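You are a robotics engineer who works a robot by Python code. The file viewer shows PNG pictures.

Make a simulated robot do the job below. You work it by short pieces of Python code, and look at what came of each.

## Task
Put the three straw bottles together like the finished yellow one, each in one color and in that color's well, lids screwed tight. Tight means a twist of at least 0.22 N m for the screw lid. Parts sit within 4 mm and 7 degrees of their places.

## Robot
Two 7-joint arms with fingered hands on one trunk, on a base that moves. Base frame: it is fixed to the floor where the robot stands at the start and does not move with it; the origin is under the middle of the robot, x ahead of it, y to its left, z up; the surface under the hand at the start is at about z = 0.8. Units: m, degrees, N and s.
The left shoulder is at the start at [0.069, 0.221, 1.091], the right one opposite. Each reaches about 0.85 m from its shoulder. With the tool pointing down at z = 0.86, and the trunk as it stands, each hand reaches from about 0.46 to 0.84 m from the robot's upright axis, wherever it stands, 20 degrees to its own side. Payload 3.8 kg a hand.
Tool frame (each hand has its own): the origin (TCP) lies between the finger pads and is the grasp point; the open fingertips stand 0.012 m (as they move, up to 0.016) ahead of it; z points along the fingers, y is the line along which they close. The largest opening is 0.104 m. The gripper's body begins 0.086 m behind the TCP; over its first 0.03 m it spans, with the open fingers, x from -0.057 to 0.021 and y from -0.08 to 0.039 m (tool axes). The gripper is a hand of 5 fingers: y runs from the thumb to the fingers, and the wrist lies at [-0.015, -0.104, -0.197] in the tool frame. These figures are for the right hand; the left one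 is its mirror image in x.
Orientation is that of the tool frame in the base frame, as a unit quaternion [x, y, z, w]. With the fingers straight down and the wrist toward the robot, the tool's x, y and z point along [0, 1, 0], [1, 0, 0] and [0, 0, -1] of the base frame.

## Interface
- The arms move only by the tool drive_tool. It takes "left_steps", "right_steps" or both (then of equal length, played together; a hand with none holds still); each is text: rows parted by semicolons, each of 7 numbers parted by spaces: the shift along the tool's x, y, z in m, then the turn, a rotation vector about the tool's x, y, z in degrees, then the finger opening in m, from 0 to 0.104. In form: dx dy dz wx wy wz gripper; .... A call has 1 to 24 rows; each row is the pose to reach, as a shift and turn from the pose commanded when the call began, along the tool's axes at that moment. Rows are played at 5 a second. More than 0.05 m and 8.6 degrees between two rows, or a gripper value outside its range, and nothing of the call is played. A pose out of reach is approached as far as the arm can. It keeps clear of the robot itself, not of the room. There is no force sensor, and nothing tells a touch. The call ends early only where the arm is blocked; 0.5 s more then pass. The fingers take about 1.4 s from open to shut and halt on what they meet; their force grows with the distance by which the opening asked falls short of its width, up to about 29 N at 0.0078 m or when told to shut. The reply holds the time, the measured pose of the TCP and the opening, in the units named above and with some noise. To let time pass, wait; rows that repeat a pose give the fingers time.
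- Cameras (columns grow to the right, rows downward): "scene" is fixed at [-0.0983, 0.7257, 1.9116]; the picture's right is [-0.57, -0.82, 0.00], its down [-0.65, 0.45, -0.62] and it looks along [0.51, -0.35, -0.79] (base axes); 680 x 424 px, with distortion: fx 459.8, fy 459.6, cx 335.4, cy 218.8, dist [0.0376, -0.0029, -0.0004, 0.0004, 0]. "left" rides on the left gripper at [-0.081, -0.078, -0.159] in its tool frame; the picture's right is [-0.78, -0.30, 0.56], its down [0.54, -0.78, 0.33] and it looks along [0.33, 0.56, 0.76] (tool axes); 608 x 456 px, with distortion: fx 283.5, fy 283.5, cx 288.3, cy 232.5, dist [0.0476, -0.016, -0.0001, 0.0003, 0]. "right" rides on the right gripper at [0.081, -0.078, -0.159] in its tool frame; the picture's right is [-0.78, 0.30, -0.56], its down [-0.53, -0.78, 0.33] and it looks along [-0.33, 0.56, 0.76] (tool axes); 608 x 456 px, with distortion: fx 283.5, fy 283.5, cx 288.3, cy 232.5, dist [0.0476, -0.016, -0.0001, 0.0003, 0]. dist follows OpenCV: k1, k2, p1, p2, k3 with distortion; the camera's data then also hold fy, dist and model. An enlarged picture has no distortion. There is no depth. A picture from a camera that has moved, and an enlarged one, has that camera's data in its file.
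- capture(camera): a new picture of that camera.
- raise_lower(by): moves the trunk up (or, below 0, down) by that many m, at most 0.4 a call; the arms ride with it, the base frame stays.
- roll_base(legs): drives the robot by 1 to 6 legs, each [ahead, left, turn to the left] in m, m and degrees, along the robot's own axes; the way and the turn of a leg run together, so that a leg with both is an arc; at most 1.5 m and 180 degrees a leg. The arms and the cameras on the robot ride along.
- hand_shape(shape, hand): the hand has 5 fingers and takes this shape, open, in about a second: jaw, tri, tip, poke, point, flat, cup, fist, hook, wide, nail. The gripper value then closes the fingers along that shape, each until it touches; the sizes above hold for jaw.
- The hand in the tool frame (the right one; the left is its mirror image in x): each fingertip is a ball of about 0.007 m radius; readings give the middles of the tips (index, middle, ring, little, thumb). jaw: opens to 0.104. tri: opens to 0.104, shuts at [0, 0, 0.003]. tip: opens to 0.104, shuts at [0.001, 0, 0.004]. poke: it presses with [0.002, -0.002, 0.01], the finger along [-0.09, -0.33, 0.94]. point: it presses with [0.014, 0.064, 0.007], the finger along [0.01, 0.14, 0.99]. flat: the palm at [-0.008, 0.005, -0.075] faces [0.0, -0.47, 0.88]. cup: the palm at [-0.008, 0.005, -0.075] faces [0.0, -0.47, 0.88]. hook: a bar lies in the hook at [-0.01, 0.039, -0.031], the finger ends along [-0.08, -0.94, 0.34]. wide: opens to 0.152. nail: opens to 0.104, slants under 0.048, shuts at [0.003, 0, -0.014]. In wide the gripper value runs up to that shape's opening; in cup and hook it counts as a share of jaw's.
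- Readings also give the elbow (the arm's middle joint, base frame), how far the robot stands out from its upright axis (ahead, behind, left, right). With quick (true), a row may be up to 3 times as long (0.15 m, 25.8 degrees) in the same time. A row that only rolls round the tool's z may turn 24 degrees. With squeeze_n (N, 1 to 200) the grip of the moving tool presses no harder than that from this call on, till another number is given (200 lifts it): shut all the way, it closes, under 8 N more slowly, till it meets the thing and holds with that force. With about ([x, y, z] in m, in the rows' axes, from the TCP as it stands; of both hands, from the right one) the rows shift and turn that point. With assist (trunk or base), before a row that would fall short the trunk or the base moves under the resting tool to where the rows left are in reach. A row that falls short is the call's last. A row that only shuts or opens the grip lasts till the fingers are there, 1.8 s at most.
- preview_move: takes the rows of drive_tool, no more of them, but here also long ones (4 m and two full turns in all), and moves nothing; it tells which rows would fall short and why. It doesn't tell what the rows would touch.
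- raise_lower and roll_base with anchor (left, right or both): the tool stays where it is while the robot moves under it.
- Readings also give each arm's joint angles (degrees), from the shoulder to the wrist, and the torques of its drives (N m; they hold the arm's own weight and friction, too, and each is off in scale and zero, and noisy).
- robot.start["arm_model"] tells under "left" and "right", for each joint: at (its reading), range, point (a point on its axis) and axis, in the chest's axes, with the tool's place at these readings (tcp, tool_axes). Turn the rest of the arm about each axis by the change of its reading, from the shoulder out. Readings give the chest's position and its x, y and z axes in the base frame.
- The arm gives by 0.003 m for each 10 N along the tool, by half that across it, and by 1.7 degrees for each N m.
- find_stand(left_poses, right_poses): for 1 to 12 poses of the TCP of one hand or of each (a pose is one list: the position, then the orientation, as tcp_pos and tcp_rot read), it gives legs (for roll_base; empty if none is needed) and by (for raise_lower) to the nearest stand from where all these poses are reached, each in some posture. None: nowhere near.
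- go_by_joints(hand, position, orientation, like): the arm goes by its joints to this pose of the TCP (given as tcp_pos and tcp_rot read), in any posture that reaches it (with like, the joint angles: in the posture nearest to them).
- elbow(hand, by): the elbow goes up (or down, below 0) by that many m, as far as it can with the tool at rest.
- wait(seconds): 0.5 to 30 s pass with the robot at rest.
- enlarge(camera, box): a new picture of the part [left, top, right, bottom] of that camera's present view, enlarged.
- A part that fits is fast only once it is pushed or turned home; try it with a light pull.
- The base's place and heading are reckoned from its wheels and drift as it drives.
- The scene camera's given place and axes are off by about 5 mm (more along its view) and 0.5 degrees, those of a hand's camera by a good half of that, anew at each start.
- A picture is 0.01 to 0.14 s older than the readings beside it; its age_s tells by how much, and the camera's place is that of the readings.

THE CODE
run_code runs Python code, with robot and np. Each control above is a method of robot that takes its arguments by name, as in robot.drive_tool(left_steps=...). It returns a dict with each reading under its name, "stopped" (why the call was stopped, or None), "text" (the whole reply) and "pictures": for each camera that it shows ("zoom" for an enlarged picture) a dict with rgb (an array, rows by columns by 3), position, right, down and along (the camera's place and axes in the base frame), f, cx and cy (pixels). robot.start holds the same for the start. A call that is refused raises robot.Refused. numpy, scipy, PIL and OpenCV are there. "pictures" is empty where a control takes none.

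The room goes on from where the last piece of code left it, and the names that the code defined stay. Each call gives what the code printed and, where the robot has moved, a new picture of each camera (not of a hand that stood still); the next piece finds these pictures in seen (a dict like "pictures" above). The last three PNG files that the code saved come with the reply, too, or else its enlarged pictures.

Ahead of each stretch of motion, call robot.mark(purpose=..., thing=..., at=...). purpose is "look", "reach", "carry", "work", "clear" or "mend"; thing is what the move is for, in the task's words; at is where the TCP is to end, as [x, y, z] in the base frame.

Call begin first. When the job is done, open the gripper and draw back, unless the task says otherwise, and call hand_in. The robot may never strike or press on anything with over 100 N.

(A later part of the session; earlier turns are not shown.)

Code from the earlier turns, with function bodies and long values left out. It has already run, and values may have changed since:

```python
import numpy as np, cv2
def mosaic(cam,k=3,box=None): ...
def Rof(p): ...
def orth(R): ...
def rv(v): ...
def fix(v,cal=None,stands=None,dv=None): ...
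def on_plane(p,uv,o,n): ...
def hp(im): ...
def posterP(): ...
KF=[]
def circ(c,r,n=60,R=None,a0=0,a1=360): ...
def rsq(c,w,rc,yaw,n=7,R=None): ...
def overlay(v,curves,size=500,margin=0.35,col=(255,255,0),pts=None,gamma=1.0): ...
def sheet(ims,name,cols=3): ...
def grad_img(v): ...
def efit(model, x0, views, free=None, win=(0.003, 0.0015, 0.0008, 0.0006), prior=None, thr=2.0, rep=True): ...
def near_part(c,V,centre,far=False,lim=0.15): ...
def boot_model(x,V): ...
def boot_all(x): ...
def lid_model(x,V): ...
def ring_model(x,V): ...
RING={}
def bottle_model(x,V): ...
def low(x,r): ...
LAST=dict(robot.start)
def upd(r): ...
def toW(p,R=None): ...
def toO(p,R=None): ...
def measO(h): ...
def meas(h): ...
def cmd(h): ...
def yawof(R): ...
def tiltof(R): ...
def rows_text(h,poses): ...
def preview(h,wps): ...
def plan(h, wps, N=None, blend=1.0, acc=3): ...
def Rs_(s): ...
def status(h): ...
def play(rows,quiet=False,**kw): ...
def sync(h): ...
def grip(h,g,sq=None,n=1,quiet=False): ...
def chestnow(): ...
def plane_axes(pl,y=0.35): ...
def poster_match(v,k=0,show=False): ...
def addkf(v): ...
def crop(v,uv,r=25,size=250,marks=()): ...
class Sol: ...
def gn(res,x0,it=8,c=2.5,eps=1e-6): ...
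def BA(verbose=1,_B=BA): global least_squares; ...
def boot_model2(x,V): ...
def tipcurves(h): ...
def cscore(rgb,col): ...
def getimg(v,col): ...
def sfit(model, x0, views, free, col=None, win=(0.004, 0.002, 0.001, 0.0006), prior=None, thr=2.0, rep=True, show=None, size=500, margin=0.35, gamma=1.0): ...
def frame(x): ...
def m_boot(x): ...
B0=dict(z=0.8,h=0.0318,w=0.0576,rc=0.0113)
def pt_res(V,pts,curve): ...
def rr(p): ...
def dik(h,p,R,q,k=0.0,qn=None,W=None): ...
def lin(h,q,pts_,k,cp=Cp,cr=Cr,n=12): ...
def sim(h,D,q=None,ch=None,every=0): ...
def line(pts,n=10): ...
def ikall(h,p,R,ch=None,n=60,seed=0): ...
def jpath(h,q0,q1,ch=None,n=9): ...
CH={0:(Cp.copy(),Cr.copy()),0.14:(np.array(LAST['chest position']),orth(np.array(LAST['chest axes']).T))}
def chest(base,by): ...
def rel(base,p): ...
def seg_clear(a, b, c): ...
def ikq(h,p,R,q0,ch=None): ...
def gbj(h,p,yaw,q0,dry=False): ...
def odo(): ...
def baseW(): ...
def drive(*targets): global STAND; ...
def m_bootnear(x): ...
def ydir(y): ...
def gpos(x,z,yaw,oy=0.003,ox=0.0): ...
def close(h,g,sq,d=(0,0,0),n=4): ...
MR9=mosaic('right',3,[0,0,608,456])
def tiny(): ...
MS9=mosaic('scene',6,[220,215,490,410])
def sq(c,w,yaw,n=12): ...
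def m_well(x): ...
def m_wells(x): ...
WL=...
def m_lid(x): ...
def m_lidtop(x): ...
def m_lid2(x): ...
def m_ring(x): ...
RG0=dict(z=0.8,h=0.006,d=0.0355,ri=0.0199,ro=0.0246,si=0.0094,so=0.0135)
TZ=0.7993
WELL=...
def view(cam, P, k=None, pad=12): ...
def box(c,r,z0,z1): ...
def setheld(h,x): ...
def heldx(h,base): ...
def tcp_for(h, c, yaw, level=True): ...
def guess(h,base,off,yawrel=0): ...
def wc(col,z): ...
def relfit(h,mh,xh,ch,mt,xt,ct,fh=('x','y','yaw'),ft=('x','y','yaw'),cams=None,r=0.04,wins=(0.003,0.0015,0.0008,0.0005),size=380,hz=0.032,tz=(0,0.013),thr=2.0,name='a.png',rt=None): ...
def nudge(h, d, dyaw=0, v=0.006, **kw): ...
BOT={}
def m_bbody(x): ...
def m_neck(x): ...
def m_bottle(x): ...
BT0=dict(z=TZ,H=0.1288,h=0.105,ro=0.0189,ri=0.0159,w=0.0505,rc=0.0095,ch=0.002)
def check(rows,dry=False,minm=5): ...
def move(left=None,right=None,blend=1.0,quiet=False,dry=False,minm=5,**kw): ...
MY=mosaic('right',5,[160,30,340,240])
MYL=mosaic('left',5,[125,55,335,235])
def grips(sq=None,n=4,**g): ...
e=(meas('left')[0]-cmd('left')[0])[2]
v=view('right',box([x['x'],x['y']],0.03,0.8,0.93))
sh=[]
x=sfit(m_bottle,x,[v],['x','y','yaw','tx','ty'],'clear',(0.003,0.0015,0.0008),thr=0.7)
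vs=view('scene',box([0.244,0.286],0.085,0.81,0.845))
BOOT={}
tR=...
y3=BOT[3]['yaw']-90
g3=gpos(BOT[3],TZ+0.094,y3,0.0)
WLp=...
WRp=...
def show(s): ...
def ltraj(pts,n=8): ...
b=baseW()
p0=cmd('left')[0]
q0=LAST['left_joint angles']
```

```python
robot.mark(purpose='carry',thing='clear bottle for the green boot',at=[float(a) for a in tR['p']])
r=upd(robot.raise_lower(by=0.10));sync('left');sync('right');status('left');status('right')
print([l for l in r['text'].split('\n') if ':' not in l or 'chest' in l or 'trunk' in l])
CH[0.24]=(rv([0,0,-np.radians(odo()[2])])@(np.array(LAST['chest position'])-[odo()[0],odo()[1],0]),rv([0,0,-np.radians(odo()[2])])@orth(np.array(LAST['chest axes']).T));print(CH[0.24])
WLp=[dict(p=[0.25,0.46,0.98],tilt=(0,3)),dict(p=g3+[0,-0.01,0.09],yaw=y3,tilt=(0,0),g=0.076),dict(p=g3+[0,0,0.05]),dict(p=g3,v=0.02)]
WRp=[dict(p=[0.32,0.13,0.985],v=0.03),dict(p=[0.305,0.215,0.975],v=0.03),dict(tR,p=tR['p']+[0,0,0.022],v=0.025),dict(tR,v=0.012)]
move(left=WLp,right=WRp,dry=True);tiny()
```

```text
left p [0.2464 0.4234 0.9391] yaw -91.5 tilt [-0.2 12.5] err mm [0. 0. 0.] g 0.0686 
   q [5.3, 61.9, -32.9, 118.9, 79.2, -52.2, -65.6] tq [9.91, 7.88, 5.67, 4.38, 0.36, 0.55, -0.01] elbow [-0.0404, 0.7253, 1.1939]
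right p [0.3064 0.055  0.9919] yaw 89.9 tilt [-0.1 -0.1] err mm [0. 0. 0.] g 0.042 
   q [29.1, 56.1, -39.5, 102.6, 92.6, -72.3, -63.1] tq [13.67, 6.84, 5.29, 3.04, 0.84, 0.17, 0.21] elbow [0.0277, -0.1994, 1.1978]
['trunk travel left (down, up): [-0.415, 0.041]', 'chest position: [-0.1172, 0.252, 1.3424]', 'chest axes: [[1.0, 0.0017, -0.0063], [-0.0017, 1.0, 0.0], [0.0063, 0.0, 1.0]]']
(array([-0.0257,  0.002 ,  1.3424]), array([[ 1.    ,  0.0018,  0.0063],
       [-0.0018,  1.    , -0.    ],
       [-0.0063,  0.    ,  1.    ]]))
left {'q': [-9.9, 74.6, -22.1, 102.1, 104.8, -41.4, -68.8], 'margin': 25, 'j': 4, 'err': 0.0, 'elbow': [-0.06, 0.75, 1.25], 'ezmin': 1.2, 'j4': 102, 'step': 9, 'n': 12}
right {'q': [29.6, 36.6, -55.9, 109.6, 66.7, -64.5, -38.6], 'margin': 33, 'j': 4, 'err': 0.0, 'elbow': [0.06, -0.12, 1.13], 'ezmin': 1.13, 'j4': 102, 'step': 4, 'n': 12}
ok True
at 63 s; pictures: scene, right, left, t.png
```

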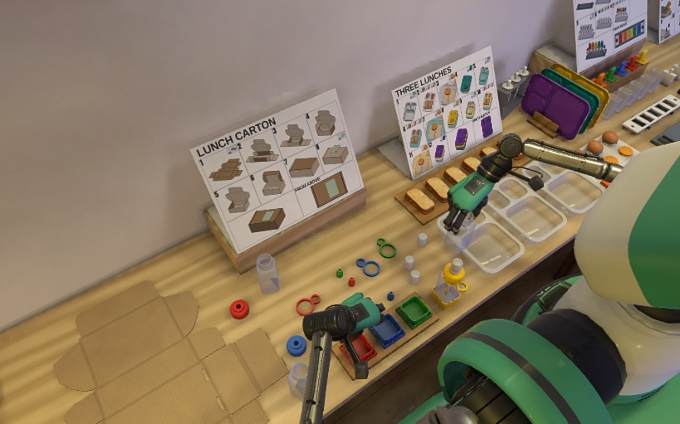

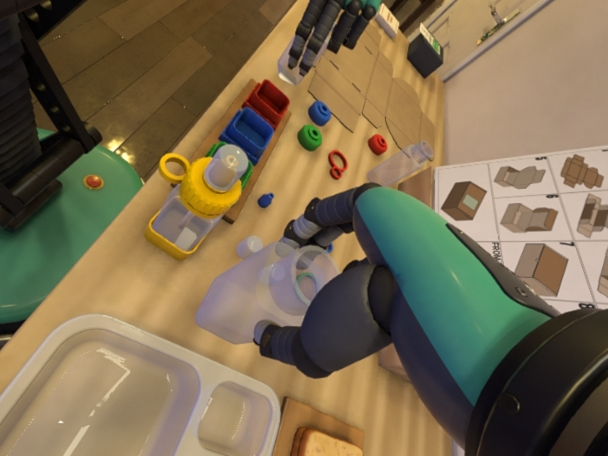

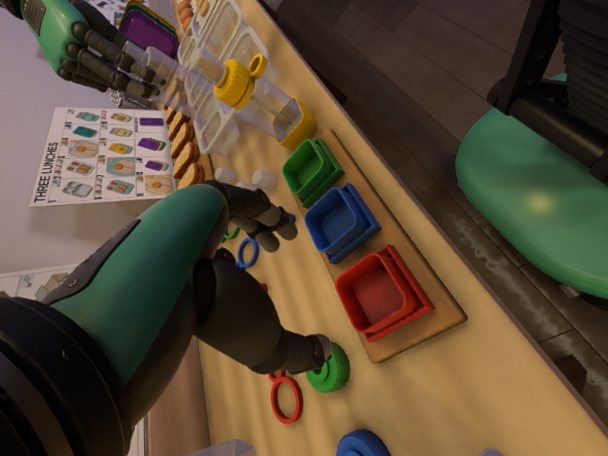

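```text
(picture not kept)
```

```python
va=mosaic('left',3,[20,90,220,220]);vb=mosaic('right',3,[410,140,608,320]);print(addkf(va),addkf(vb));KF[:]=[v for v in KF if any(m is not None for m in v['pm'])];XP=BA(0)
sync('left');sync('right')
move(left=WLp,right=WRp)
def m_bootrim(x):
    c,R=frame(x);return m_boot(x)+[([rsq(c+R@[0,0,x['h']],x['w']-0.0052,x['rc']-0.0026,x['yaw'],R=R)],0)]
sh=[];xh=heldx('right',BT0);v=view('right',box([xh['x'],xh['y']],0.035,0.81,0.98))
xh=sfit(m_bottle,xh,[v],['x','y','yaw','tx','ty'],'clear',(0.003,0.0015,0.0008),thr=0.7,show=sh,size=600,margin=0.15);setheld('right',xh)
o=relfit('right',m_bbody,xh,'clear',m_boot,BOOT['green'],'green',hz=0.11,tz=(0,0.032),thr=0.7,r=0.03);sheet(sh,'b.png')
```

```text
[0, 230] [70, 0]
scene [ 1.  -1.   6.5] [0.2  0.13 0.35] sd [1.  1.  1.6] [0.03 0.04 0.05]
left [-1.5  0.  -2.4] [-0.14  0.27 -0.05] sd [0.9 0.6 1.1] [0.05 0.04 0.05]
right [-0.8 -0.4  1.2] [0.25 0.08 0.19] sd [0.8 0.6 1.1] [0.05 0.04 0.05]
planes 0.6096 [29.9384 -0.0211] 0.6556 [30.0091 -0.0618] {1: (array([ 0.0008, -0.0009]), 0.15), 2: (array([ 0.0005, -0.0003]), -0.11)}
left p [0.2454 0.5797 0.8934] yaw -63.6 tilt [-0.1 -0. ] err mm [-1.3  0.3  0.1] g 0.0743 
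   q [-8.9, 75.1, -23.6, 102.2, 105.6, -40.9, -69.1] tq [8.37, 12.13, 6.52, 1.99, 0.37, 0.33, -0.07] elbow [-0.0673, 0.7518, 1.2572]
right p [0.2452 0.2416 0.9448] yaw 90.5 tilt [-0.5  0.2] err mm [ 0.9 -1.2  0.3] g 0.0417 
   q [29.0, 36.5, -55.0, 109.4, 67.0, -65.0, -39.4] tq [12.35, 1.12, 3.88, 4.43, 0.51, 0.48, 0.13] elbow [0.0584, -0.1231, 1.1352]
x 0.2448±0.1, y 0.2416±0.1, yaw 0.3±0.2, tx 0.1±0.0, ty 0.3±0.0 | inl 79/139
in hand [ 0.1 -0.7 94.5] axis [-0.1  0.4] yaw rel -90.2
right
x 0.2448±0.0, y 0.2416±0.0, yaw 0.3±0.2 | inl 27/57
x 0.2445±0.0, y 0.2423±0.1, yaw -0.0±0.2 | inl 33/57
   target-held mm [-0.27  0.65] dyaw -0.3 slope [0.32 0.31]
scene
x 0.2440±0.1, y 0.2397±0.2, yaw -0.0±0.4 | inl 19/57
x 0.2452±0.1, y 0.2407±0.1, yaw -0.3±0.3 | inl 24/57
   target-held mm [1.2  1.01] dyaw -0.3 slope [ 0.32 -0.46]
joint: shift mm [0.58 0.81] held higher by 0.35
at 66 s; pictures: scene, right, left, a.png, b.png
```

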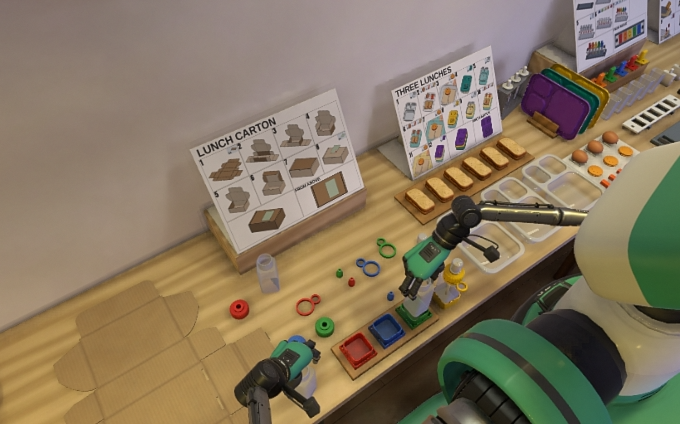

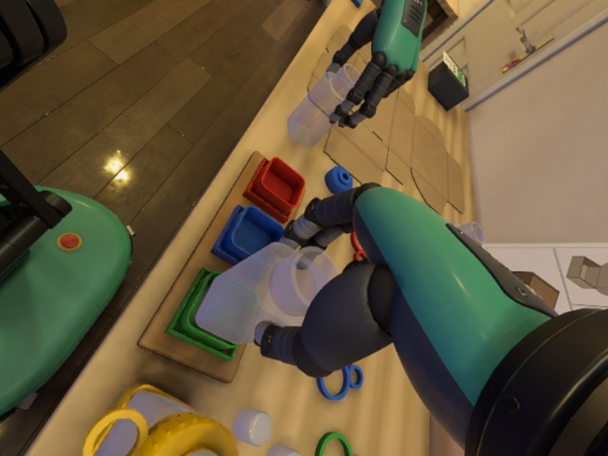

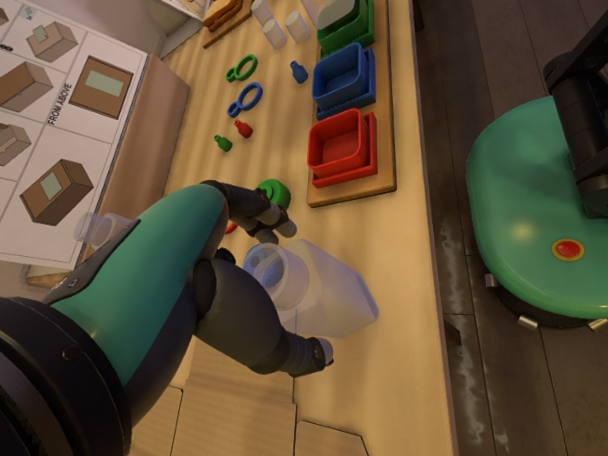

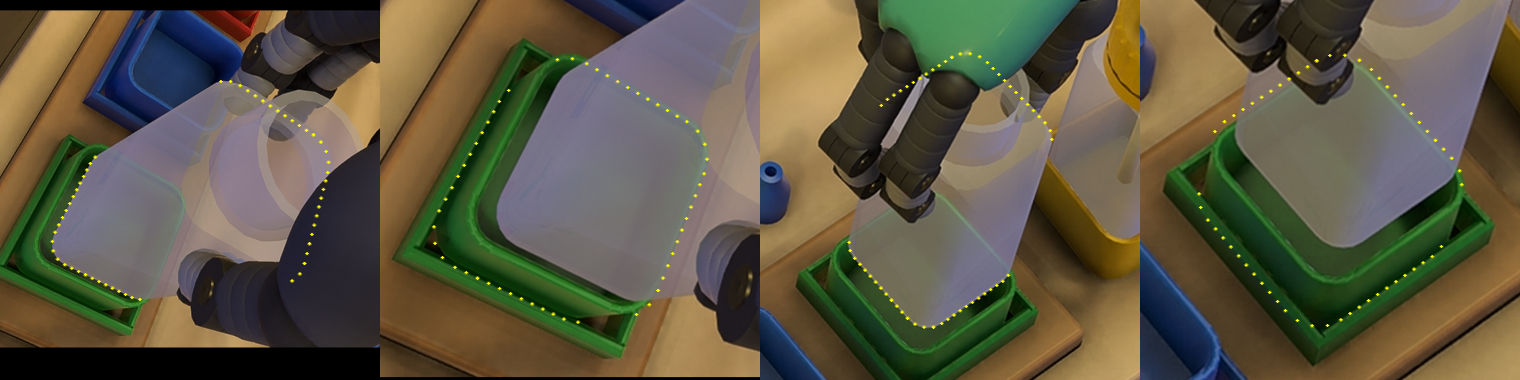

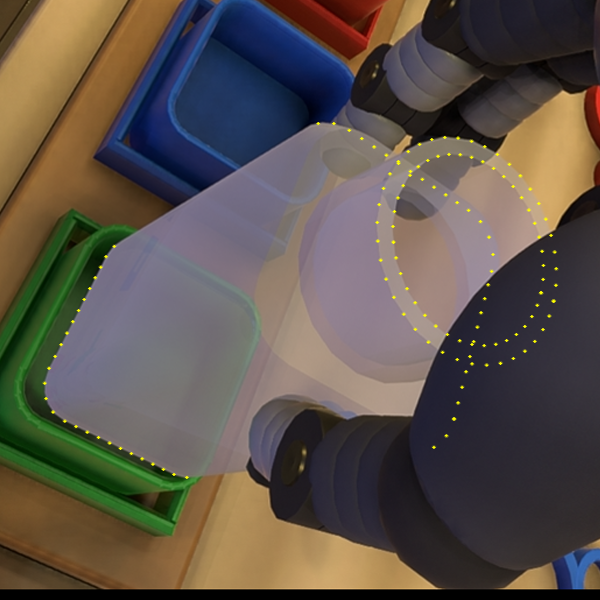

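```python
nudge('right',[0.0002,0.0007,-0.0383],-0.3,v=0.008)
sh=[];xh=heldx('right',BT0);v=view('scene',box([xh['x'],xh['y']],0.035,0.81,0.96))
xs=sfit(m_bottle,xh,[v],['x','y','z'],'clear',(0.003,0.0015,0.0008),thr=0.7,show=sh,size=600,margin=0.4);print(xh['z'])
v=view('right',box([xh['x'],xh['y']],0.035,0.81,0.96));xs=sfit(m_bottle,xh,[v],['x','y','z','tx','ty'],'clear',(0.003,0.0015,0.0008),thr=0.7,show=sh,size=600,margin=0.4);sheet(sh,'a.png')
```

```text
right p [0.2448 0.2427 0.9073] yaw 90.0 tilt [-0.5  0.1] err mm [ 0.3 -0.8  1.1] g 0.0418 
   q [27.0, 35.0, -56.5, 104.7, 65.5, -61.3, -42.5] tq [11.56, 1.52, 3.32, 3.63, 0.26, 0.33, 0.19] elbow [0.0534, -0.1159, 1.1247]
x 0.2464±0.4, y 0.2385±0.6, z 0.8076±1.4 | inl 56/139
0.8127981669449637
x 0.2467±0.1, y 0.2434±0.1, z 0.8151±0.2, tx 0.4±0.1, ty -0.4±0.0 | inl 77/139
at 68 s; pictures: scene, right, a.png
```

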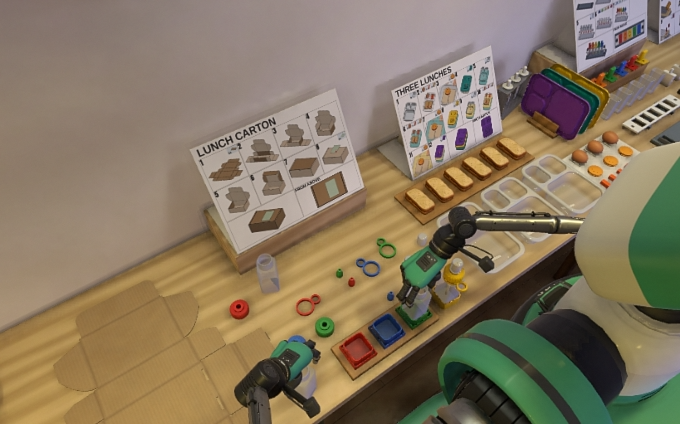

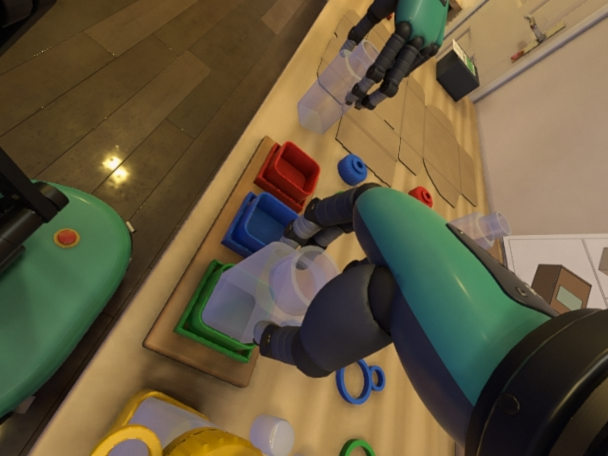

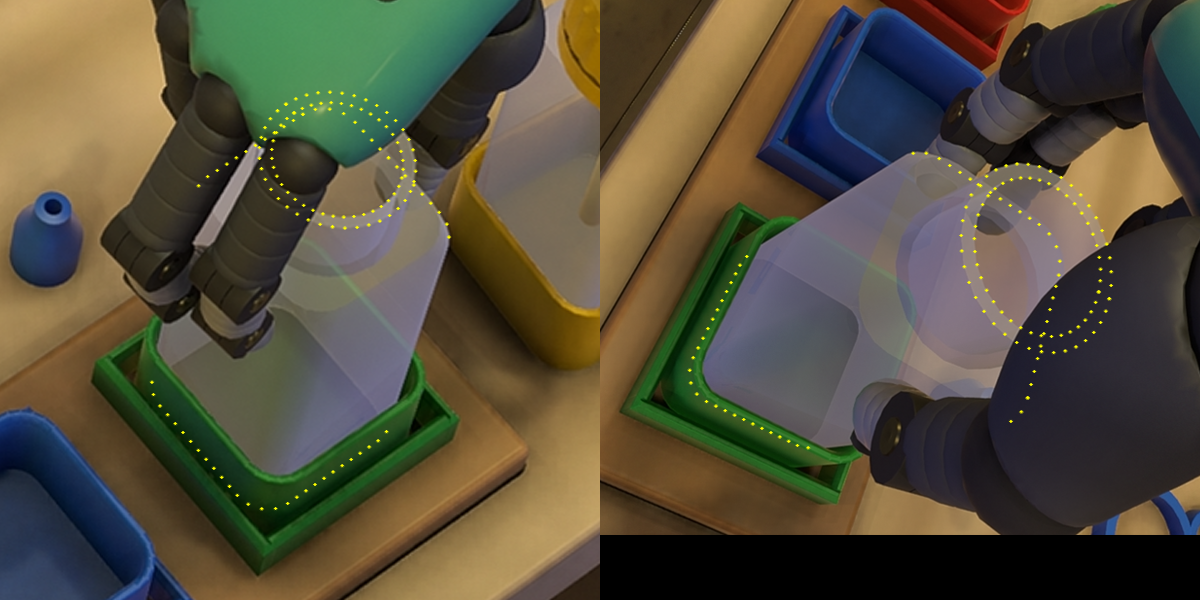

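```python
MY['stand']=MYL['stand']=2
def m_yring(x): return m_ring(x)[:1]+m_ring(x)[2:]
sh=[];YV=[MY,MYL,MS9]
for v in YV:
    a=sfit(m_bootnear if v is MS9 else m_boot,dict(B0,x=0.2355,y=0.1375,yaw=-5.6),[v],['x','y','yaw'],'yellow',(0.002,0.001,0.0005))
    def m_y(x):
        c=np.array([a['x'],a['y'],TZ]);yw=np.radians(x['yaw']);c2=c+[x['dx'],x['dy'],0]
        C=lambda z,r:circ(c2+[0,0,z],r,48)
        l=c2+0.035*ydir(x['yaw'])
        return [([circ(l+[0,0,z],0.0135,30) for z in(x['zr']+0.0002,x['zr']+0.0077)],1,'yellow'),([C(x['zl'],0.0228)],0),([C(x['zs'],0.0045)],0),([C(x['zb'],0.0120)],0),([C(x['zc']-0.0015,0.0120)],0)]
    y=sfit(m_y,dict(dx=0,dy=0,yaw=174.4,zr=0.108,zl=0.137,zs=0.168,zb=0.142,zc=0.174),[v],['yaw','zr','zl','zs','zb','zc'],None,(0.002,0.001,0.0005),show=sh,size=600,margin=0.15)
sheet(sh,'a.png')
```

```text
x 0.2358±0.0, y 0.1379±0.0, yaw -5.5±0.1 | inl 38/57
yaw 175.2±0.3, zr 0.1088±0.1, zl 0.1389±0.0, zs 0.1678±0.1, zb 0.1414±0.0, zc 0.1774±0.0 | inl 81/227
x 0.2349±0.0, y 0.1386±0.0, yaw -5.5±0.2 | inl 30/57
yaw 175.2±0.3, zr 0.1081±0.1, zl 0.1391±0.0, zs 0.1691±0.0, zb 0.1422±0.0, zc 0.1739±0.0 | inl 75/227
x 0.2352±0.1, y 0.1362±0.1, yaw -5.6±0.3 | inl 32/37
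yaw 174.4±0.3, zr 0.1083±0.3, zl 0.1390±0.1, zs 0.1704±0.1, zb 0.1405±0.1, zc 0.1769±0.1 | inl 133/227
at 68 s; pictures: a.png
```

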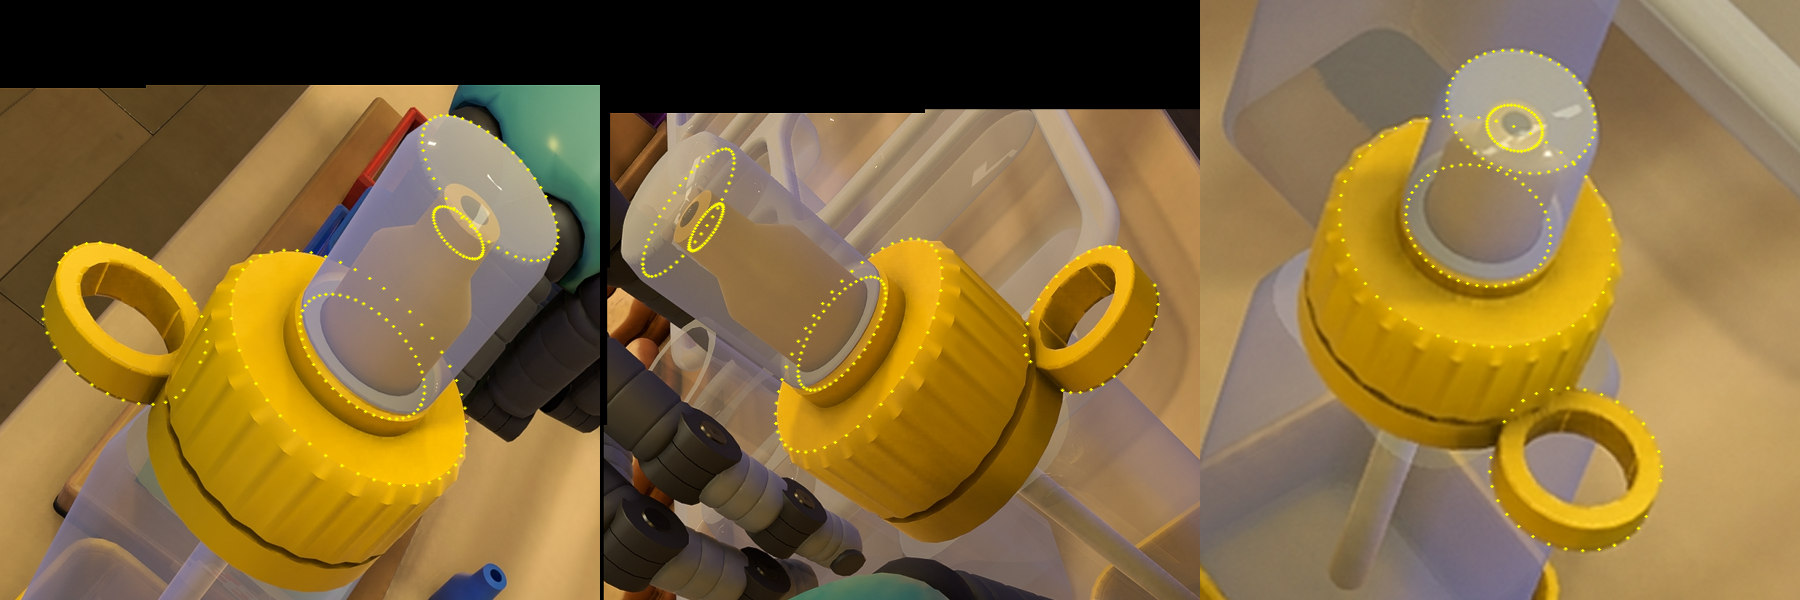

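```python
ZB=0.8145
move(right=[dict(d=[0,0,-0.002],v=0.002)])
robot.mark(purpose='reach',thing='clear bottle for the blue boot',at=[float(a) for a in g3])
DL=plan('left',[dict(d=[0,0,0])],N=5);DL[:,6]=[0.066,0.056,0.046,0.036,0.036]
DR=plan('right',[dict(d=[0,0,0.003])],N=5);DR[:,6]=[0.044,0.052,0.060,0.064,0.064]
play({'left':DL,'right':DR},squeeze_n=20)
x=guess('left',BT0,[0,0.0005,0.0945],90);x['z']=TZ;v=view('left',box([x['x'],x['y']],0.03,0.8,0.93));sh=[]
x=sfit(m_bottle,x,[v],['x','y','yaw','tx','ty'],'clear',(0.003,0.0015,0.0008),thr=0.7,show=sh,size=450,margin=0.15);setheld('left',x);sheet(sh,'a.png')
```

```text
right p [0.2452 0.2427 0.9069] yaw 90.0 tilt [-0.6  0.1] err mm [ 0.7 -0.8  2.7] g 0.0421 
   q [26.9, 35.0, -56.5, 104.6, 65.5, -61.1, -42.6] tq [9.69, 2.02, 1.75, 2.34, 0.03, 0.14, 0.07] elbow [0.0534, -0.1159, 1.1247]
left p [0.2452 0.579  0.8941] yaw -63.6 tilt [-0.1  0.1] err mm [-1.5 -0.4  0.8] g 0.0434 
   q [-8.9, 75.3, -23.6, 102.3, 105.6, -40.8, -69.0] tq [7.77, 11.92, 6.02, 2.36, 0.35, 0.27, -0.02] elbow [-0.0673, 0.7518, 1.2572]
right p [0.2448 0.2433 0.9077] yaw 90.0 tilt [-0.5  0.2] err mm [ 0.3 -0.2  0.5] g 0.0631 
   q [26.8, 35.0, -56.6, 104.8, 65.3, -61.2, -42.4] tq [11.87, 0.92, 3.64, 4.33, 0.57, 0.39, 0.14] elbow [0.0534, -0.1159, 1.1247]
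x 0.2440±0.1, y 0.5804±0.1, yaw 26.5±0.2, tx 1.1±0.0, ty 0.7±0.0 | inl 66/139
in hand [-0.7 -2.  94.8] axis [0.2 1.5] yaw rel 90.1
at 72 s; pictures: scene, right, left, a.png
```

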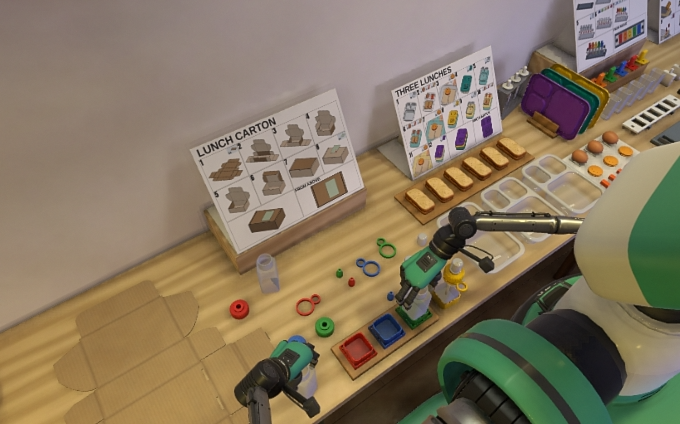

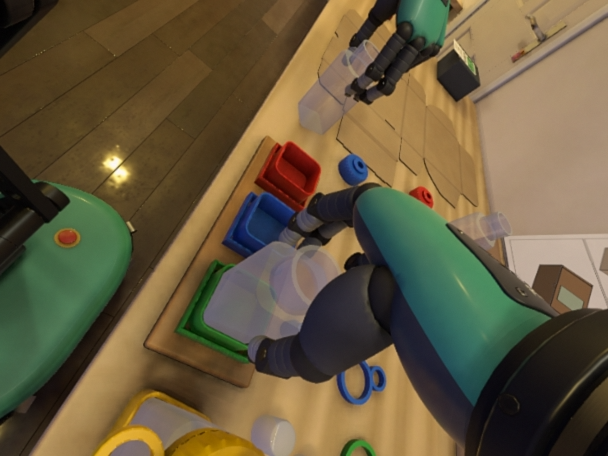

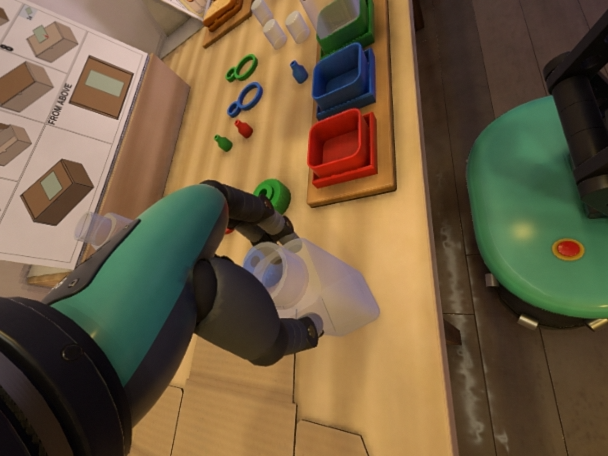

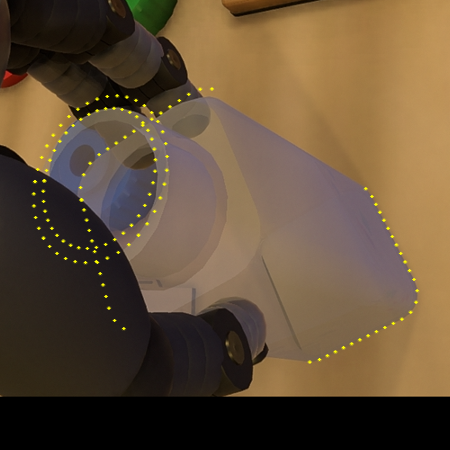

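```python
def multi(model,x,v,free,col,starts,**kw):
    best=None
    for s in starts:
        x0=dict(x);x0.update({k:x[k]+d for k,d in s.items()});y=sfit(model,x0,[v],free,col,rep=False,**kw)
        import io,contextlib
        f=io.StringIO()
        with contextlib.redirect_stdout(f): sfit(model,y,[v],free,col,**dict(kw,win=(0.0005,)))
        n=int(f.getvalue().split('inl ')[1].split('/')[0])
        if best is None or n>best[0]: best=(n,y)
    return best[1]
def held_bottle(h,x,sh=None):
    v=view(h,box([x['x'],x['y']],0.03,x['z'],x['z']+0.13))
    st_=[dict(tx=a,ty=b) for a in(-1.5,0,1.5) for b in(-1.5,0,1.5)];fr=['x','y','yaw','tx','ty']
    x=multi(m_bottle,x,v,fr,'clear',st_,win=(0.002,0.001,0.0006),thr=0.7)
    x=sfit(m_bottle,x,[v],fr,'clear',(0.0006,),thr=0.7,show=sh,size=450,margin=0.15);setheld(h,x);return x
sh=[];x=held_bottle('left',dict(x,tx=0,ty=0),sh);sheet(sh,'a.png')
vs=view('scene',box([0.244,0.376],0.085,0.81,0.845))
for c in('red','blue'): BOOT[c]=sfit(m_boot,dict(B0,x=WELL[c]['x'],y=WELL[c]['y'],z=0.8107,yaw=0),[vs],['x','y','yaw'],c,(0.002,0.001,0.0006))
WELLS=sfit(m_wells,WL,[MS9],['x','y','yaw'],win=(0.002,0.001,0.0006))
for c in RING: RING[c]=sfit(m_ring,dict(RING[c],**RG0),[MS9,MR9],['x','y','yaw'],c,(0.002,0.001,0.0006))
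sync('left');sync('right')
yrel=(x['yaw']-yawof(meas('left')[1])+45)%90-45
tL=tcp_for('left',[BOOT['blue']['x'],BOOT['blue']['y'],0.850],-90+BOOT['blue']['yaw']-yrel)
yg=RING['green']['yaw'];gg=gpos(RING['green'],TZ+0.011,yg,0.0115)
WLp=[dict(d=[0,0,0.055],v=0.025),dict(p=[0.247,0.50,0.97],v=0.035),dict(tL,p=tL['p']+[0,0.004,0.022],v=0.035),dict(tL,v=0.012)]
WRp=[dict(d=[0,0,0.06],v=0.035),dict(p=[0.34,0.215,0.985],yaw=60,tilt=(0,0)),dict(p=gg+[-0.005,0,0.09],yaw=yg,g=0.088),dict(p=gg+[0,0,0.035],v=0.025)]
rows=move(left=WLp,right=WRp,dry=True);print(np.c_[rows['left'][:,:4],rows['right'][:,:4]][::2].round(2))
ch=chestnow();s=sim('right',rows['right']);print(show(sim('right',ltraj([(gg,yg),(gg+[0,0,0.1],yg),([0.33,0.24,1.0],90),([0.24,0.243,0.99],180),([0.232,0.243,0.935],180)]),s['q'],every=4)))
```

```text
x 0.2440±0.1, y 0.5802±0.1, yaw 26.3±0.2, tx -0.4±0.0, ty 0.3±0.0 | inl 78/139
in hand [-0.7 -1.9 94.8] axis [ 0.5 -0.1] yaw rel 90.0
x 0.2454±0.1, y 0.4195±0.1, yaw -0.1±0.3 | inl 35/57
x 0.2451±0.1, y 0.3310±0.1, yaw -0.7±0.3 | inl 37/57
x 0.2439±0.0, y 0.3305±0.0, yaw -0.1±0.0 | inl 281/294
x 0.4253±0.0, y 0.4603±0.0, yaw -84.3±0.1 | inl 236/264
x 0.4191±0.0, y 0.2429±0.0, yaw 20.6±0.1 | inl 245/264
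x 0.4407±0.0, y 0.1663±0.0, yaw -5.9±0.1 | inl 224/264
left {'q': [20.3, 43.8, -43.9, 112.8, 71.3, -67.7, -48.0], 'margin': 24, 'j': 4, 'err': 0.0, 'elbow': [0.02, 0.66, 1.14], 'ezmin': 1.14, 'j4': 103, 'step': 8, 'n': 19}
right {'q': [27.6, 13.2, -44.2, 72.4, 0.1, -59.0, 50.3], 'margin': 33, 'j': 4, 'err': 0.0, 'elbow': [0.07, -0.02, 1.1], 'ezmin': 1.1, 'j4': 72, 'step': 7, 'n': 19}
ok True
[[  0.25   0.58   0.9  -63.62   0.24   0.24   0.92  90.01]
 [  0.25   0.58   0.92 -63.62   0.25   0.24   0.96  87.3 ]
 [  0.25   0.57   0.95 -63.62   0.3    0.23   0.98  73.72]
 [  0.25   0.52   0.96 -63.79   0.34   0.21   0.98  58.74]
 [  0.25   0.47   0.97 -67.82   0.37   0.2    0.96  43.75]
 [  0.25   0.43   0.97 -75.57   0.39   0.19   0.94  28.77]
 [  0.25   0.38   0.97 -83.44   0.42   0.18   0.93  13.78]
 [  0.24   0.34   0.96 -89.52   0.44   0.17   0.91  -0.86]
 [  0.24   0.33   0.95 -90.66   0.45   0.17   0.87  -5.91]
 [  0.24   0.33   0.94 -90.66   0.45   0.17   0.85  -5.91]]
   0 [ 0.452  0.165  0.844 -5.911] [ 28  13 -44  72   0 -59  50] m 36 elbow [ 0.07 -0.02  1.1 ]
   4 [0.433 0.177 0.924 8.844] [ 28  21 -44  90  13 -66  35] m 44 elbow [ 0.07 -0.06  1.11]
   8 [ 0.396  0.2    0.952 38.355] [ 31  29 -47  97  37 -61   7] m 47 elbow [ 0.08 -0.09  1.12]
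   12 [ 0.358  0.223  0.979 67.867] [ 37  32 -50  98  61 -65 -23] m 46 elbow [ 0.09 -0.1   1.14]
   16 [ 0.322  0.24   0.999 97.5  ] [ 43  29 -53  94  78 -76 -50] m 39 elbow [ 0.12 -0.09  1.16]
   20 [  0.292   0.241   0.996 127.5  ] [ 47  24 -57  88  87 -89 -76] m 26 elbow [ 0.14 -0.07  1.17]
   24 [  0.262   0.242   0.992 157.5  ] [  52   18  -64   83   89 -102  -97] m 13 elbow [ 0.15 -0.04  1.18]
   28 [  0.236   0.243   0.962 180.   ] [  53   14  -72   81   86 -108 -114] m 7 elbow [ 0.16 -0.02  1.17]
{'q': [50.9, 14.0, -73.2, 78.9, 84.4, -105.5, -116.3], 'margin': 5, 'j': 6, 'err': 0.0, 'elbow': [0.15, -0.01, 1.17], 'ezmin': 1.1, 'j4': 72, 'step': 8, 'n': 30}
at 72 s; pictures: scene, a.png
```

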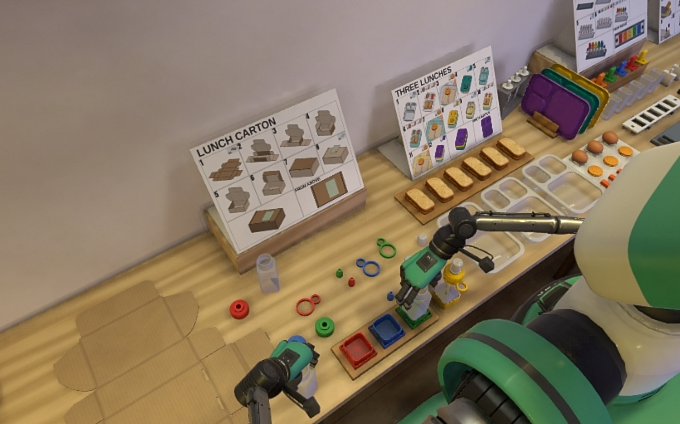

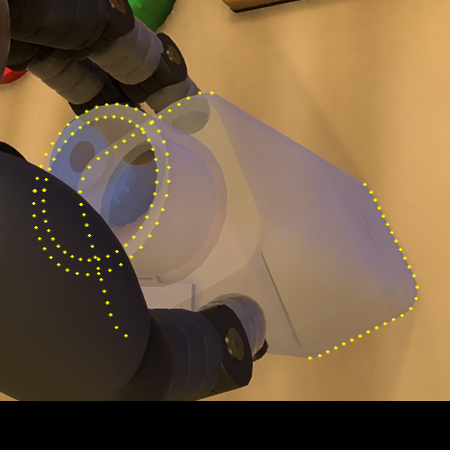

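```python
yg=RING['green']['yaw']-60;gg=gpos(RING['green'],TZ+0.011,yg,0.001)
WRp=[dict(d=[0,0,0.06],v=0.035),dict(p=[0.34,0.215,0.985],yaw=55,tilt=(0,0)),dict(p=gg+[-0.005,0,0.08],yaw=yg,g=0.066),dict(p=gg+[0,0,0.035],v=0.025)]
rows=move(left=WLp,right=WRp,dry=True)
s=sim('right',rows['right']);s=sim('right',ltraj([(gg+[0,0,0.035],yg),(gg,yg)]),s['q']);print(show(s))
print(show(sim('right',ltraj([(gg,yg),(gg+[0,0,0.1],yg),([0.33,0.24,1.0],60),([0.244,0.243,0.99],120),([0.244,0.243,0.935],120)]),s['q'])))
```

```text
left {'q': [20.5, 43.9, -44.1, 112.8, 71.3, -67.5, -48.0], 'margin': 24, 'j': 4, 'err': 0.0, 'elbow': [0.02, 0.66, 1.14], 'ezmin': 1.14, 'j4': 103, 'step': 6, 'n': 26}
right {'q': [36.6, -8.6, -36.6, 45.5, -21.6, -87.1, 102.3], 'margin': 14, 'j': 2, 'err': 0.0, 'elbow': [0.11, 0.09, 1.13], 'ezmin': 1.09, 'j4': 45, 'step': 8, 'n': 26}
ok True
{'q': [40.3, -12.1, -36.8, 31.1, -21.9, -78.7, 106.7], 'margin': 11, 'j': 2, 'err': 0.0, 'elbow': [0.12, 0.11, 1.14], 'ezmin': 1.14, 'j4': 31, 'step': 0, 'n': 1}
{'q': [36.3, 28.8, -58.3, 96.3, 79.4, -79.2, -69.8], 'margin': 14, 'j': 2, 'err': 0.0, 'elbow': [0.09, -0.09, 1.14], 'ezmin': 1.09, 'j4': 45, 'step': 9, 'n': 30}
at 72 s; pictures: scene
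```

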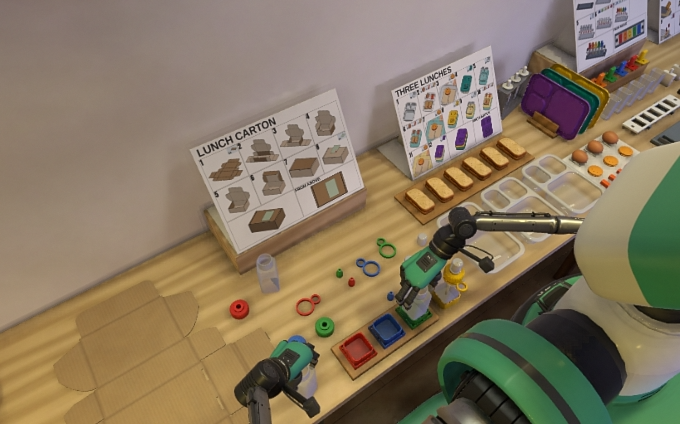

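```python
for w in WRp: w['w']=8.4
WRp[0]['yaw']=84;WRp[0]['v']=0.04;WRp[1]['yaw']=45;WRp[2]['yaw']=yg+8;WRp[3]['yaw']=yg
robot.mark(purpose='carry',thing='clear bottle for the blue boot',at=[float(a) for a in tL['p']])
rows=move(left=WLp,right=WRp,dry=True);print(len(rows['right']),rows['right'][:6,:4].round(3))
move(left=WLp,right=WRp)
sh=[];xh=held_bottle('left',heldx('left',BT0),sh);sheet(sh,'b.png')
def m_bbot(x):
    c,R=frame(x);ch=x['ch']
    return [([rsq(c+R@[0,0,z],w,rc,x['yaw'],R=R) for z,w,rc in((ch,x['w'],x['rc']),(0,x['w']-2*ch,x['rc']-ch))],1)]
o=relfit('left',m_bbot,xh,'clear',m_boot,BOOT['blue'],'blue',hz=0.01,tz=(0,0.032),thr=0.7,r=0.035)
```

```text
left {'q': [20.4, 43.8, -44.1, 112.8, 71.3, -67.6, -48.0], 'margin': 24, 'j': 4, 'err': 0.0, 'elbow': [0.02, 0.66, 1.14], 'ezmin': 1.14, 'j4': 103, 'step': 7, 'n': 23}
right {'q': [36.5, -8.7, -36.4, 45.5, -21.8, -87.0, 102.2], 'margin': 14, 'j': 2, 'err': 0.0, 'elbow': [0.11, 0.09, 1.13], 'ezmin': 1.09, 'j4': 45, 'step': 9, 'n': 23}
ok True
23 [[ 0.245  0.243  0.917 89.044]
 [ 0.246  0.243  0.943 86.029]
 [ 0.255  0.24   0.966 80.207]
 [ 0.273  0.235  0.973 72.497]
 [ 0.293  0.229  0.976 64.371]
 [ 0.313  0.223  0.98  56.246]]
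left p [0.2465 0.3291 0.943 ] yaw -90.3 tilt [0.3 0.3] err mm [ 1.6 -0.  -1.8] g 0.0426 
   q [20.7, 43.5, -44.7, 112.2, 70.9, -67.3, -47.6] tq [11.9, 2.91, 5.67, 5.82, 0.37, 0.58, -0.07] elbow [0.0197, 0.6591, 1.1419]
right p [0.4404 0.1665 0.845 ] yaw -66.0 tilt [ 0.  -0.1] err mm [-0.7  1.1 -0.3] g 0.0648 
   q [39.6, -5.4, -46.4, 45.0, -11.4, -87.9, 106.3] tq [17.74, -3.19, 0.63, 4.55, -0.77, -0.27, 0.15] elbow [0.1194, 0.0824, 1.1337]
x 0.2431±0.3, y 0.3272±0.3, yaw 5.4±0.9, tx -0.2±0.2, ty 1.6±0.1 | inl 55/139
in hand [-3.9  2.4 94.7] axis [ 2.  -0.6] yaw rel 95.8
left
x 0.2414±0.1, y 0.3291±0.2, yaw 10.7±0.7 | inl 5/57
x 0.2454±0.0, y 0.3330±0.0, yaw -0.3±0.2 | inl 46/57
   target-held mm [4.05 3.89] dyaw -11.0 slope [ 0.3  -0.31]
scene
x 0.2408±0.2, y 0.3274±0.4, yaw 10.9±1.0 | inl 4/57
x 0.2453±0.1, y 0.3317±0.1, yaw 0.2±0.3 | inl 29/57
   target-held mm [4.46 4.24] dyaw -10.7 slope [ 0.32 -0.37]
joint: shift mm [4.28 4.04] held higher by 0.09
at 77 s; pictures: scene, right, left, b.png, a.png
```

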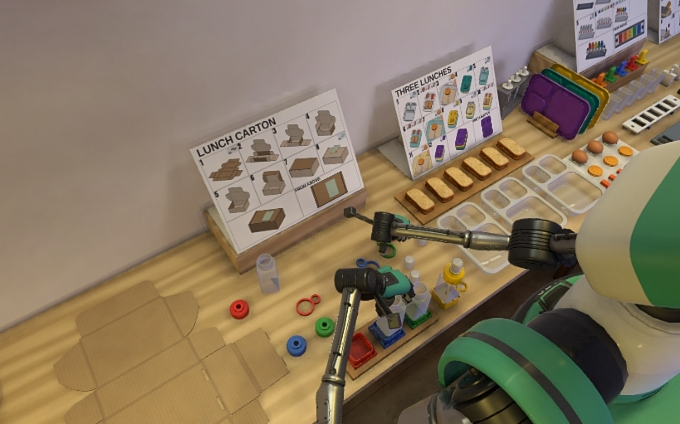

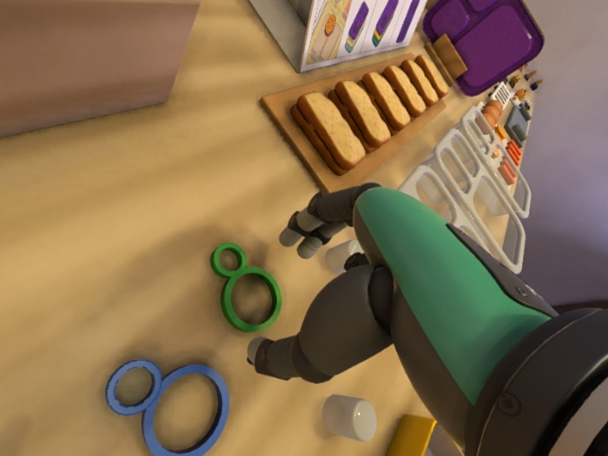

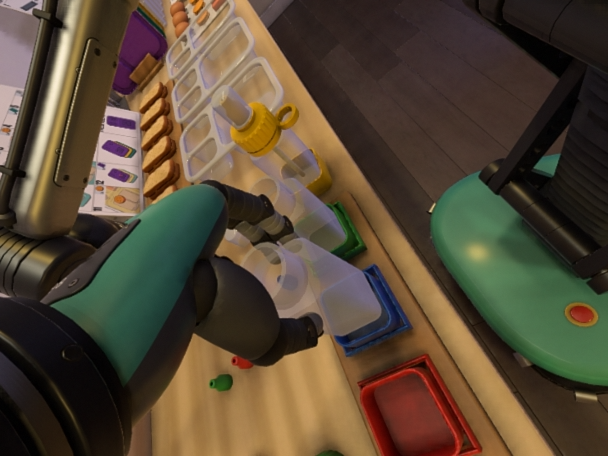

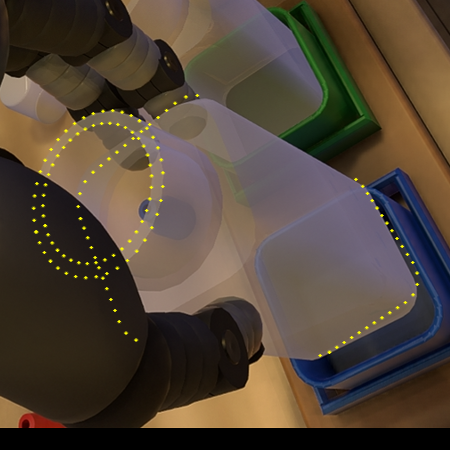

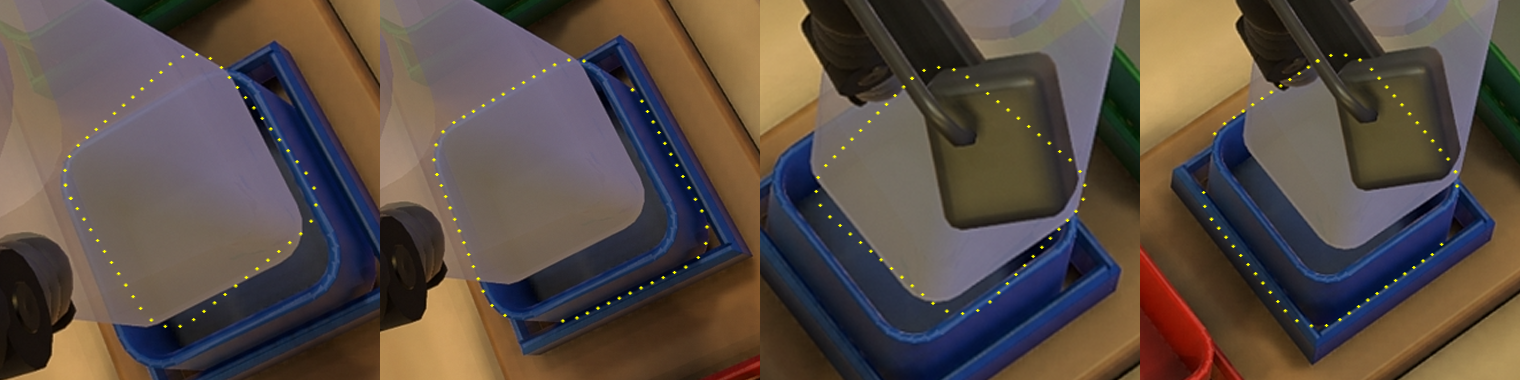

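```python
xh=guess('left',BT0,[-0.0007,-0.0019,0.0948],90);p,R=meas('left');t=np.degrees(np.cross([0,0,1.],R@np.array([np.radians(0.5),np.radians(-0.1),-1])));xh.update(tx=t[0],ty=t[1]);setheld('left',xh)
def m_bnear(x): return [([c[10:46] for c in m_bbot(x)[0][0]],1)]
o=relfit('left',m_bbot,xh,'white',m_boot,BOOT['blue'],'blue',hz=0.01,tz=(0,0.032),thr=0.7,r=0.035,wins=(0.002,0.001,0.0005))
```

```text
in hand [-0.7 -1.9 94.8] axis [ 0.5 -0.1] yaw rel 90.0
left
x 0.2449±0.1, y 0.3323±0.1, yaw 1.8±0.4 | inl 12/57
x 0.2447±0.1, y 0.3324±0.1, yaw 2.6±0.3 | inl 22/57
   target-held mm [-0.2   0.16] dyaw 0.8 slope [ 0.31 -0.29]
scene
x 0.2459±0.1, y 0.3328±0.2, yaw 2.7±0.6 | inl 6/57
x 0.2453±0.1, y 0.3316±0.1, yaw 0.3±0.3 | inl 32/57
   target-held mm [-0.61 -1.21] dyaw -2.4 slope [ 0.32 -0.37]
joint: shift mm [-0.57 -0.35] held higher by -0.52
at 77 s; pictures: a.png
```

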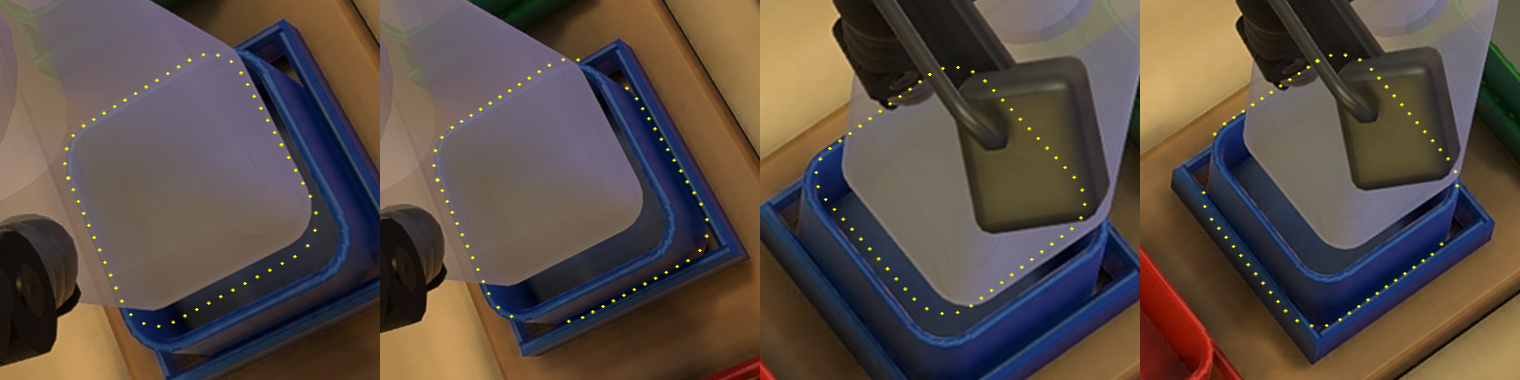

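```python
def facing(C,cam,half=95):
    C=np.array(C);c=C[0][:-1].mean(0);d=(np.array(cam)-c)[:2];a0=np.arctan2(d[1],d[0]);a=np.arctan2(C[0][:-1,1]-c[1],C[0][:-1,0]-c[0])
    da=(a-a0+np.pi)%(2*np.pi)-np.pi;idx=np.where(np.abs(da)<np.radians(half))[0];return idx[np.argsort(da[idx])]
def nearmodel(model,x0,v,half=85):
    cam=fix(v)['position'];I=[facing(it[0],cam,half) for it in model(x0)]
    return lambda x:[(np.array(it[0])[:,i],)+tuple(it[1:]) for it,i in zip(model(x),I)]
def m_rimin(x):
    c,R=frame(x);return [([rsq(c+R@[0,0,x['h']-0.0004],x['wi'],x['rc']-0.0022,x['yaw'],R=R)],0)]
sh=[]
for k in(0,1):
    v=o[k][4];a=sfit(nearmodel(m_bbot,xh,v),dict(xh,y=xh['y']-0.002),[v],['x','y','yaw'],'white',(0.003,0.0015,0.0007),thr=0.7,show=sh,size=380,margin=0.5)
    b=sfit(m_boot,dict(BOOT['blue'],x=0.2453,y=0.333-0.0013*k,yaw=0),[v],['x','y','yaw'],'blue',(0.001,0.0005),show=sh,size=380);print((b['x']-a['x'])*1e3,(b['y']-a['y'])*1e3)
sheet(sh,'a.png',4)
```

```text
x 0.2440±0.1, y 0.3292±0.1, yaw -0.4±0.2 | inl 25/26
x 0.2454±0.1, y 0.3330±0.1, yaw -0.3±0.2 | inl 33/57
1.4253205169295347 3.8668161735067597
x 0.2438±0.1, y 0.3269±0.1, yaw -0.3±0.3 | inl 26/26
x 0.2453±0.1, y 0.3317±0.1, yaw 0.1±0.3 | inl 26/57
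1.5244944957246154 4.75164729686356
at 77 s; pictures: a.png
```

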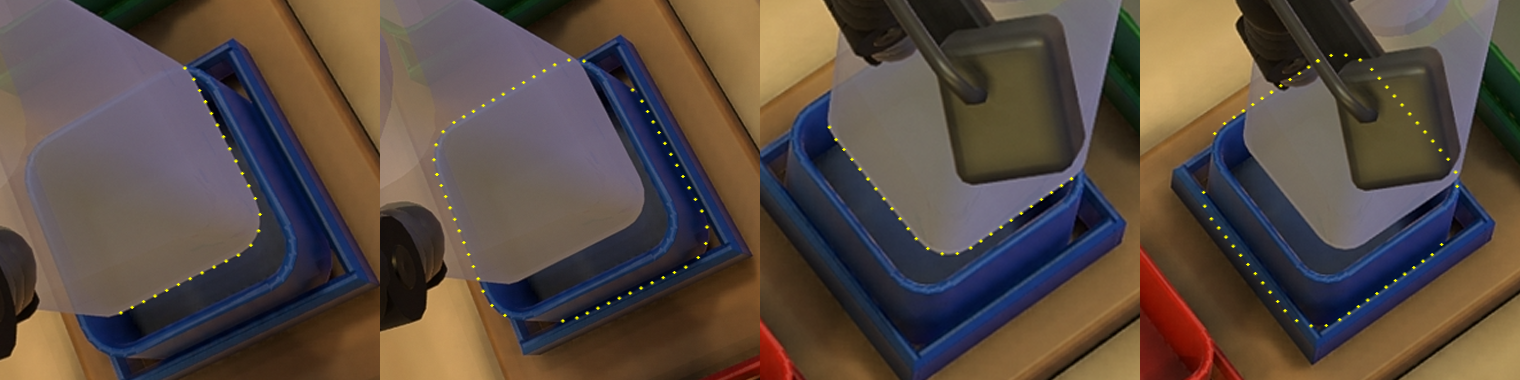

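```python
move(left=[dict(d=[0.0014,0.004,-0.001],v=0.003),dict(d=[0,0,-0.026],v=0.008),dict(d=[0,-0.0008,-0.010],v=0.004)])
sh=[];xh=heldx('left',BT0);v=view('left',box([xh['x'],xh['y']],0.035,0.81,0.96))
xs=sfit(m_neck,dict(xh,z=ZB,tx=0,ty=0),[v],['x','y','z'],None,(0.003,0.0015,0.0008),thr=0.5,show=sh,size=450,margin=2)
v=view('right',box([0.44,0.166],0.055,0.8,0.81));xr=sfit(m_ring,RING['green'],[v],['x','y','yaw'],'green',show=sh,size=450)
sfit(m_ring,xr,[v],['x','y','z','yaw'],'green');sheet(sh,'a.png')
```

```text
left p [0.2473 0.3318 0.9093] yaw -90.9 tilt [0.2 0.3] err mm [ 1.  -0.5  1.5] g 0.0432 
   q [19.2, 42.1, -46.0, 107.1, 70.5, -64.3, -52.6] tq [10.75, 3.8, 4.63, 4.12, 0.03, 0.45, -0.14] elbow [0.0158, 0.6506, 1.1349]
x 0.2467±0.1, y 0.3326±0.2, z 0.8160±0.3 | inl 59/82
x 0.4420±0.0, y 0.1696±0.0, yaw -5.8±0.1 | inl 117/132
x 0.4419±0.0, y 0.1693±0.1, z 0.7988±0.1, yaw -5.8±0.1 | inl 124/132
at 80 s; pictures: scene, left, a.png
```

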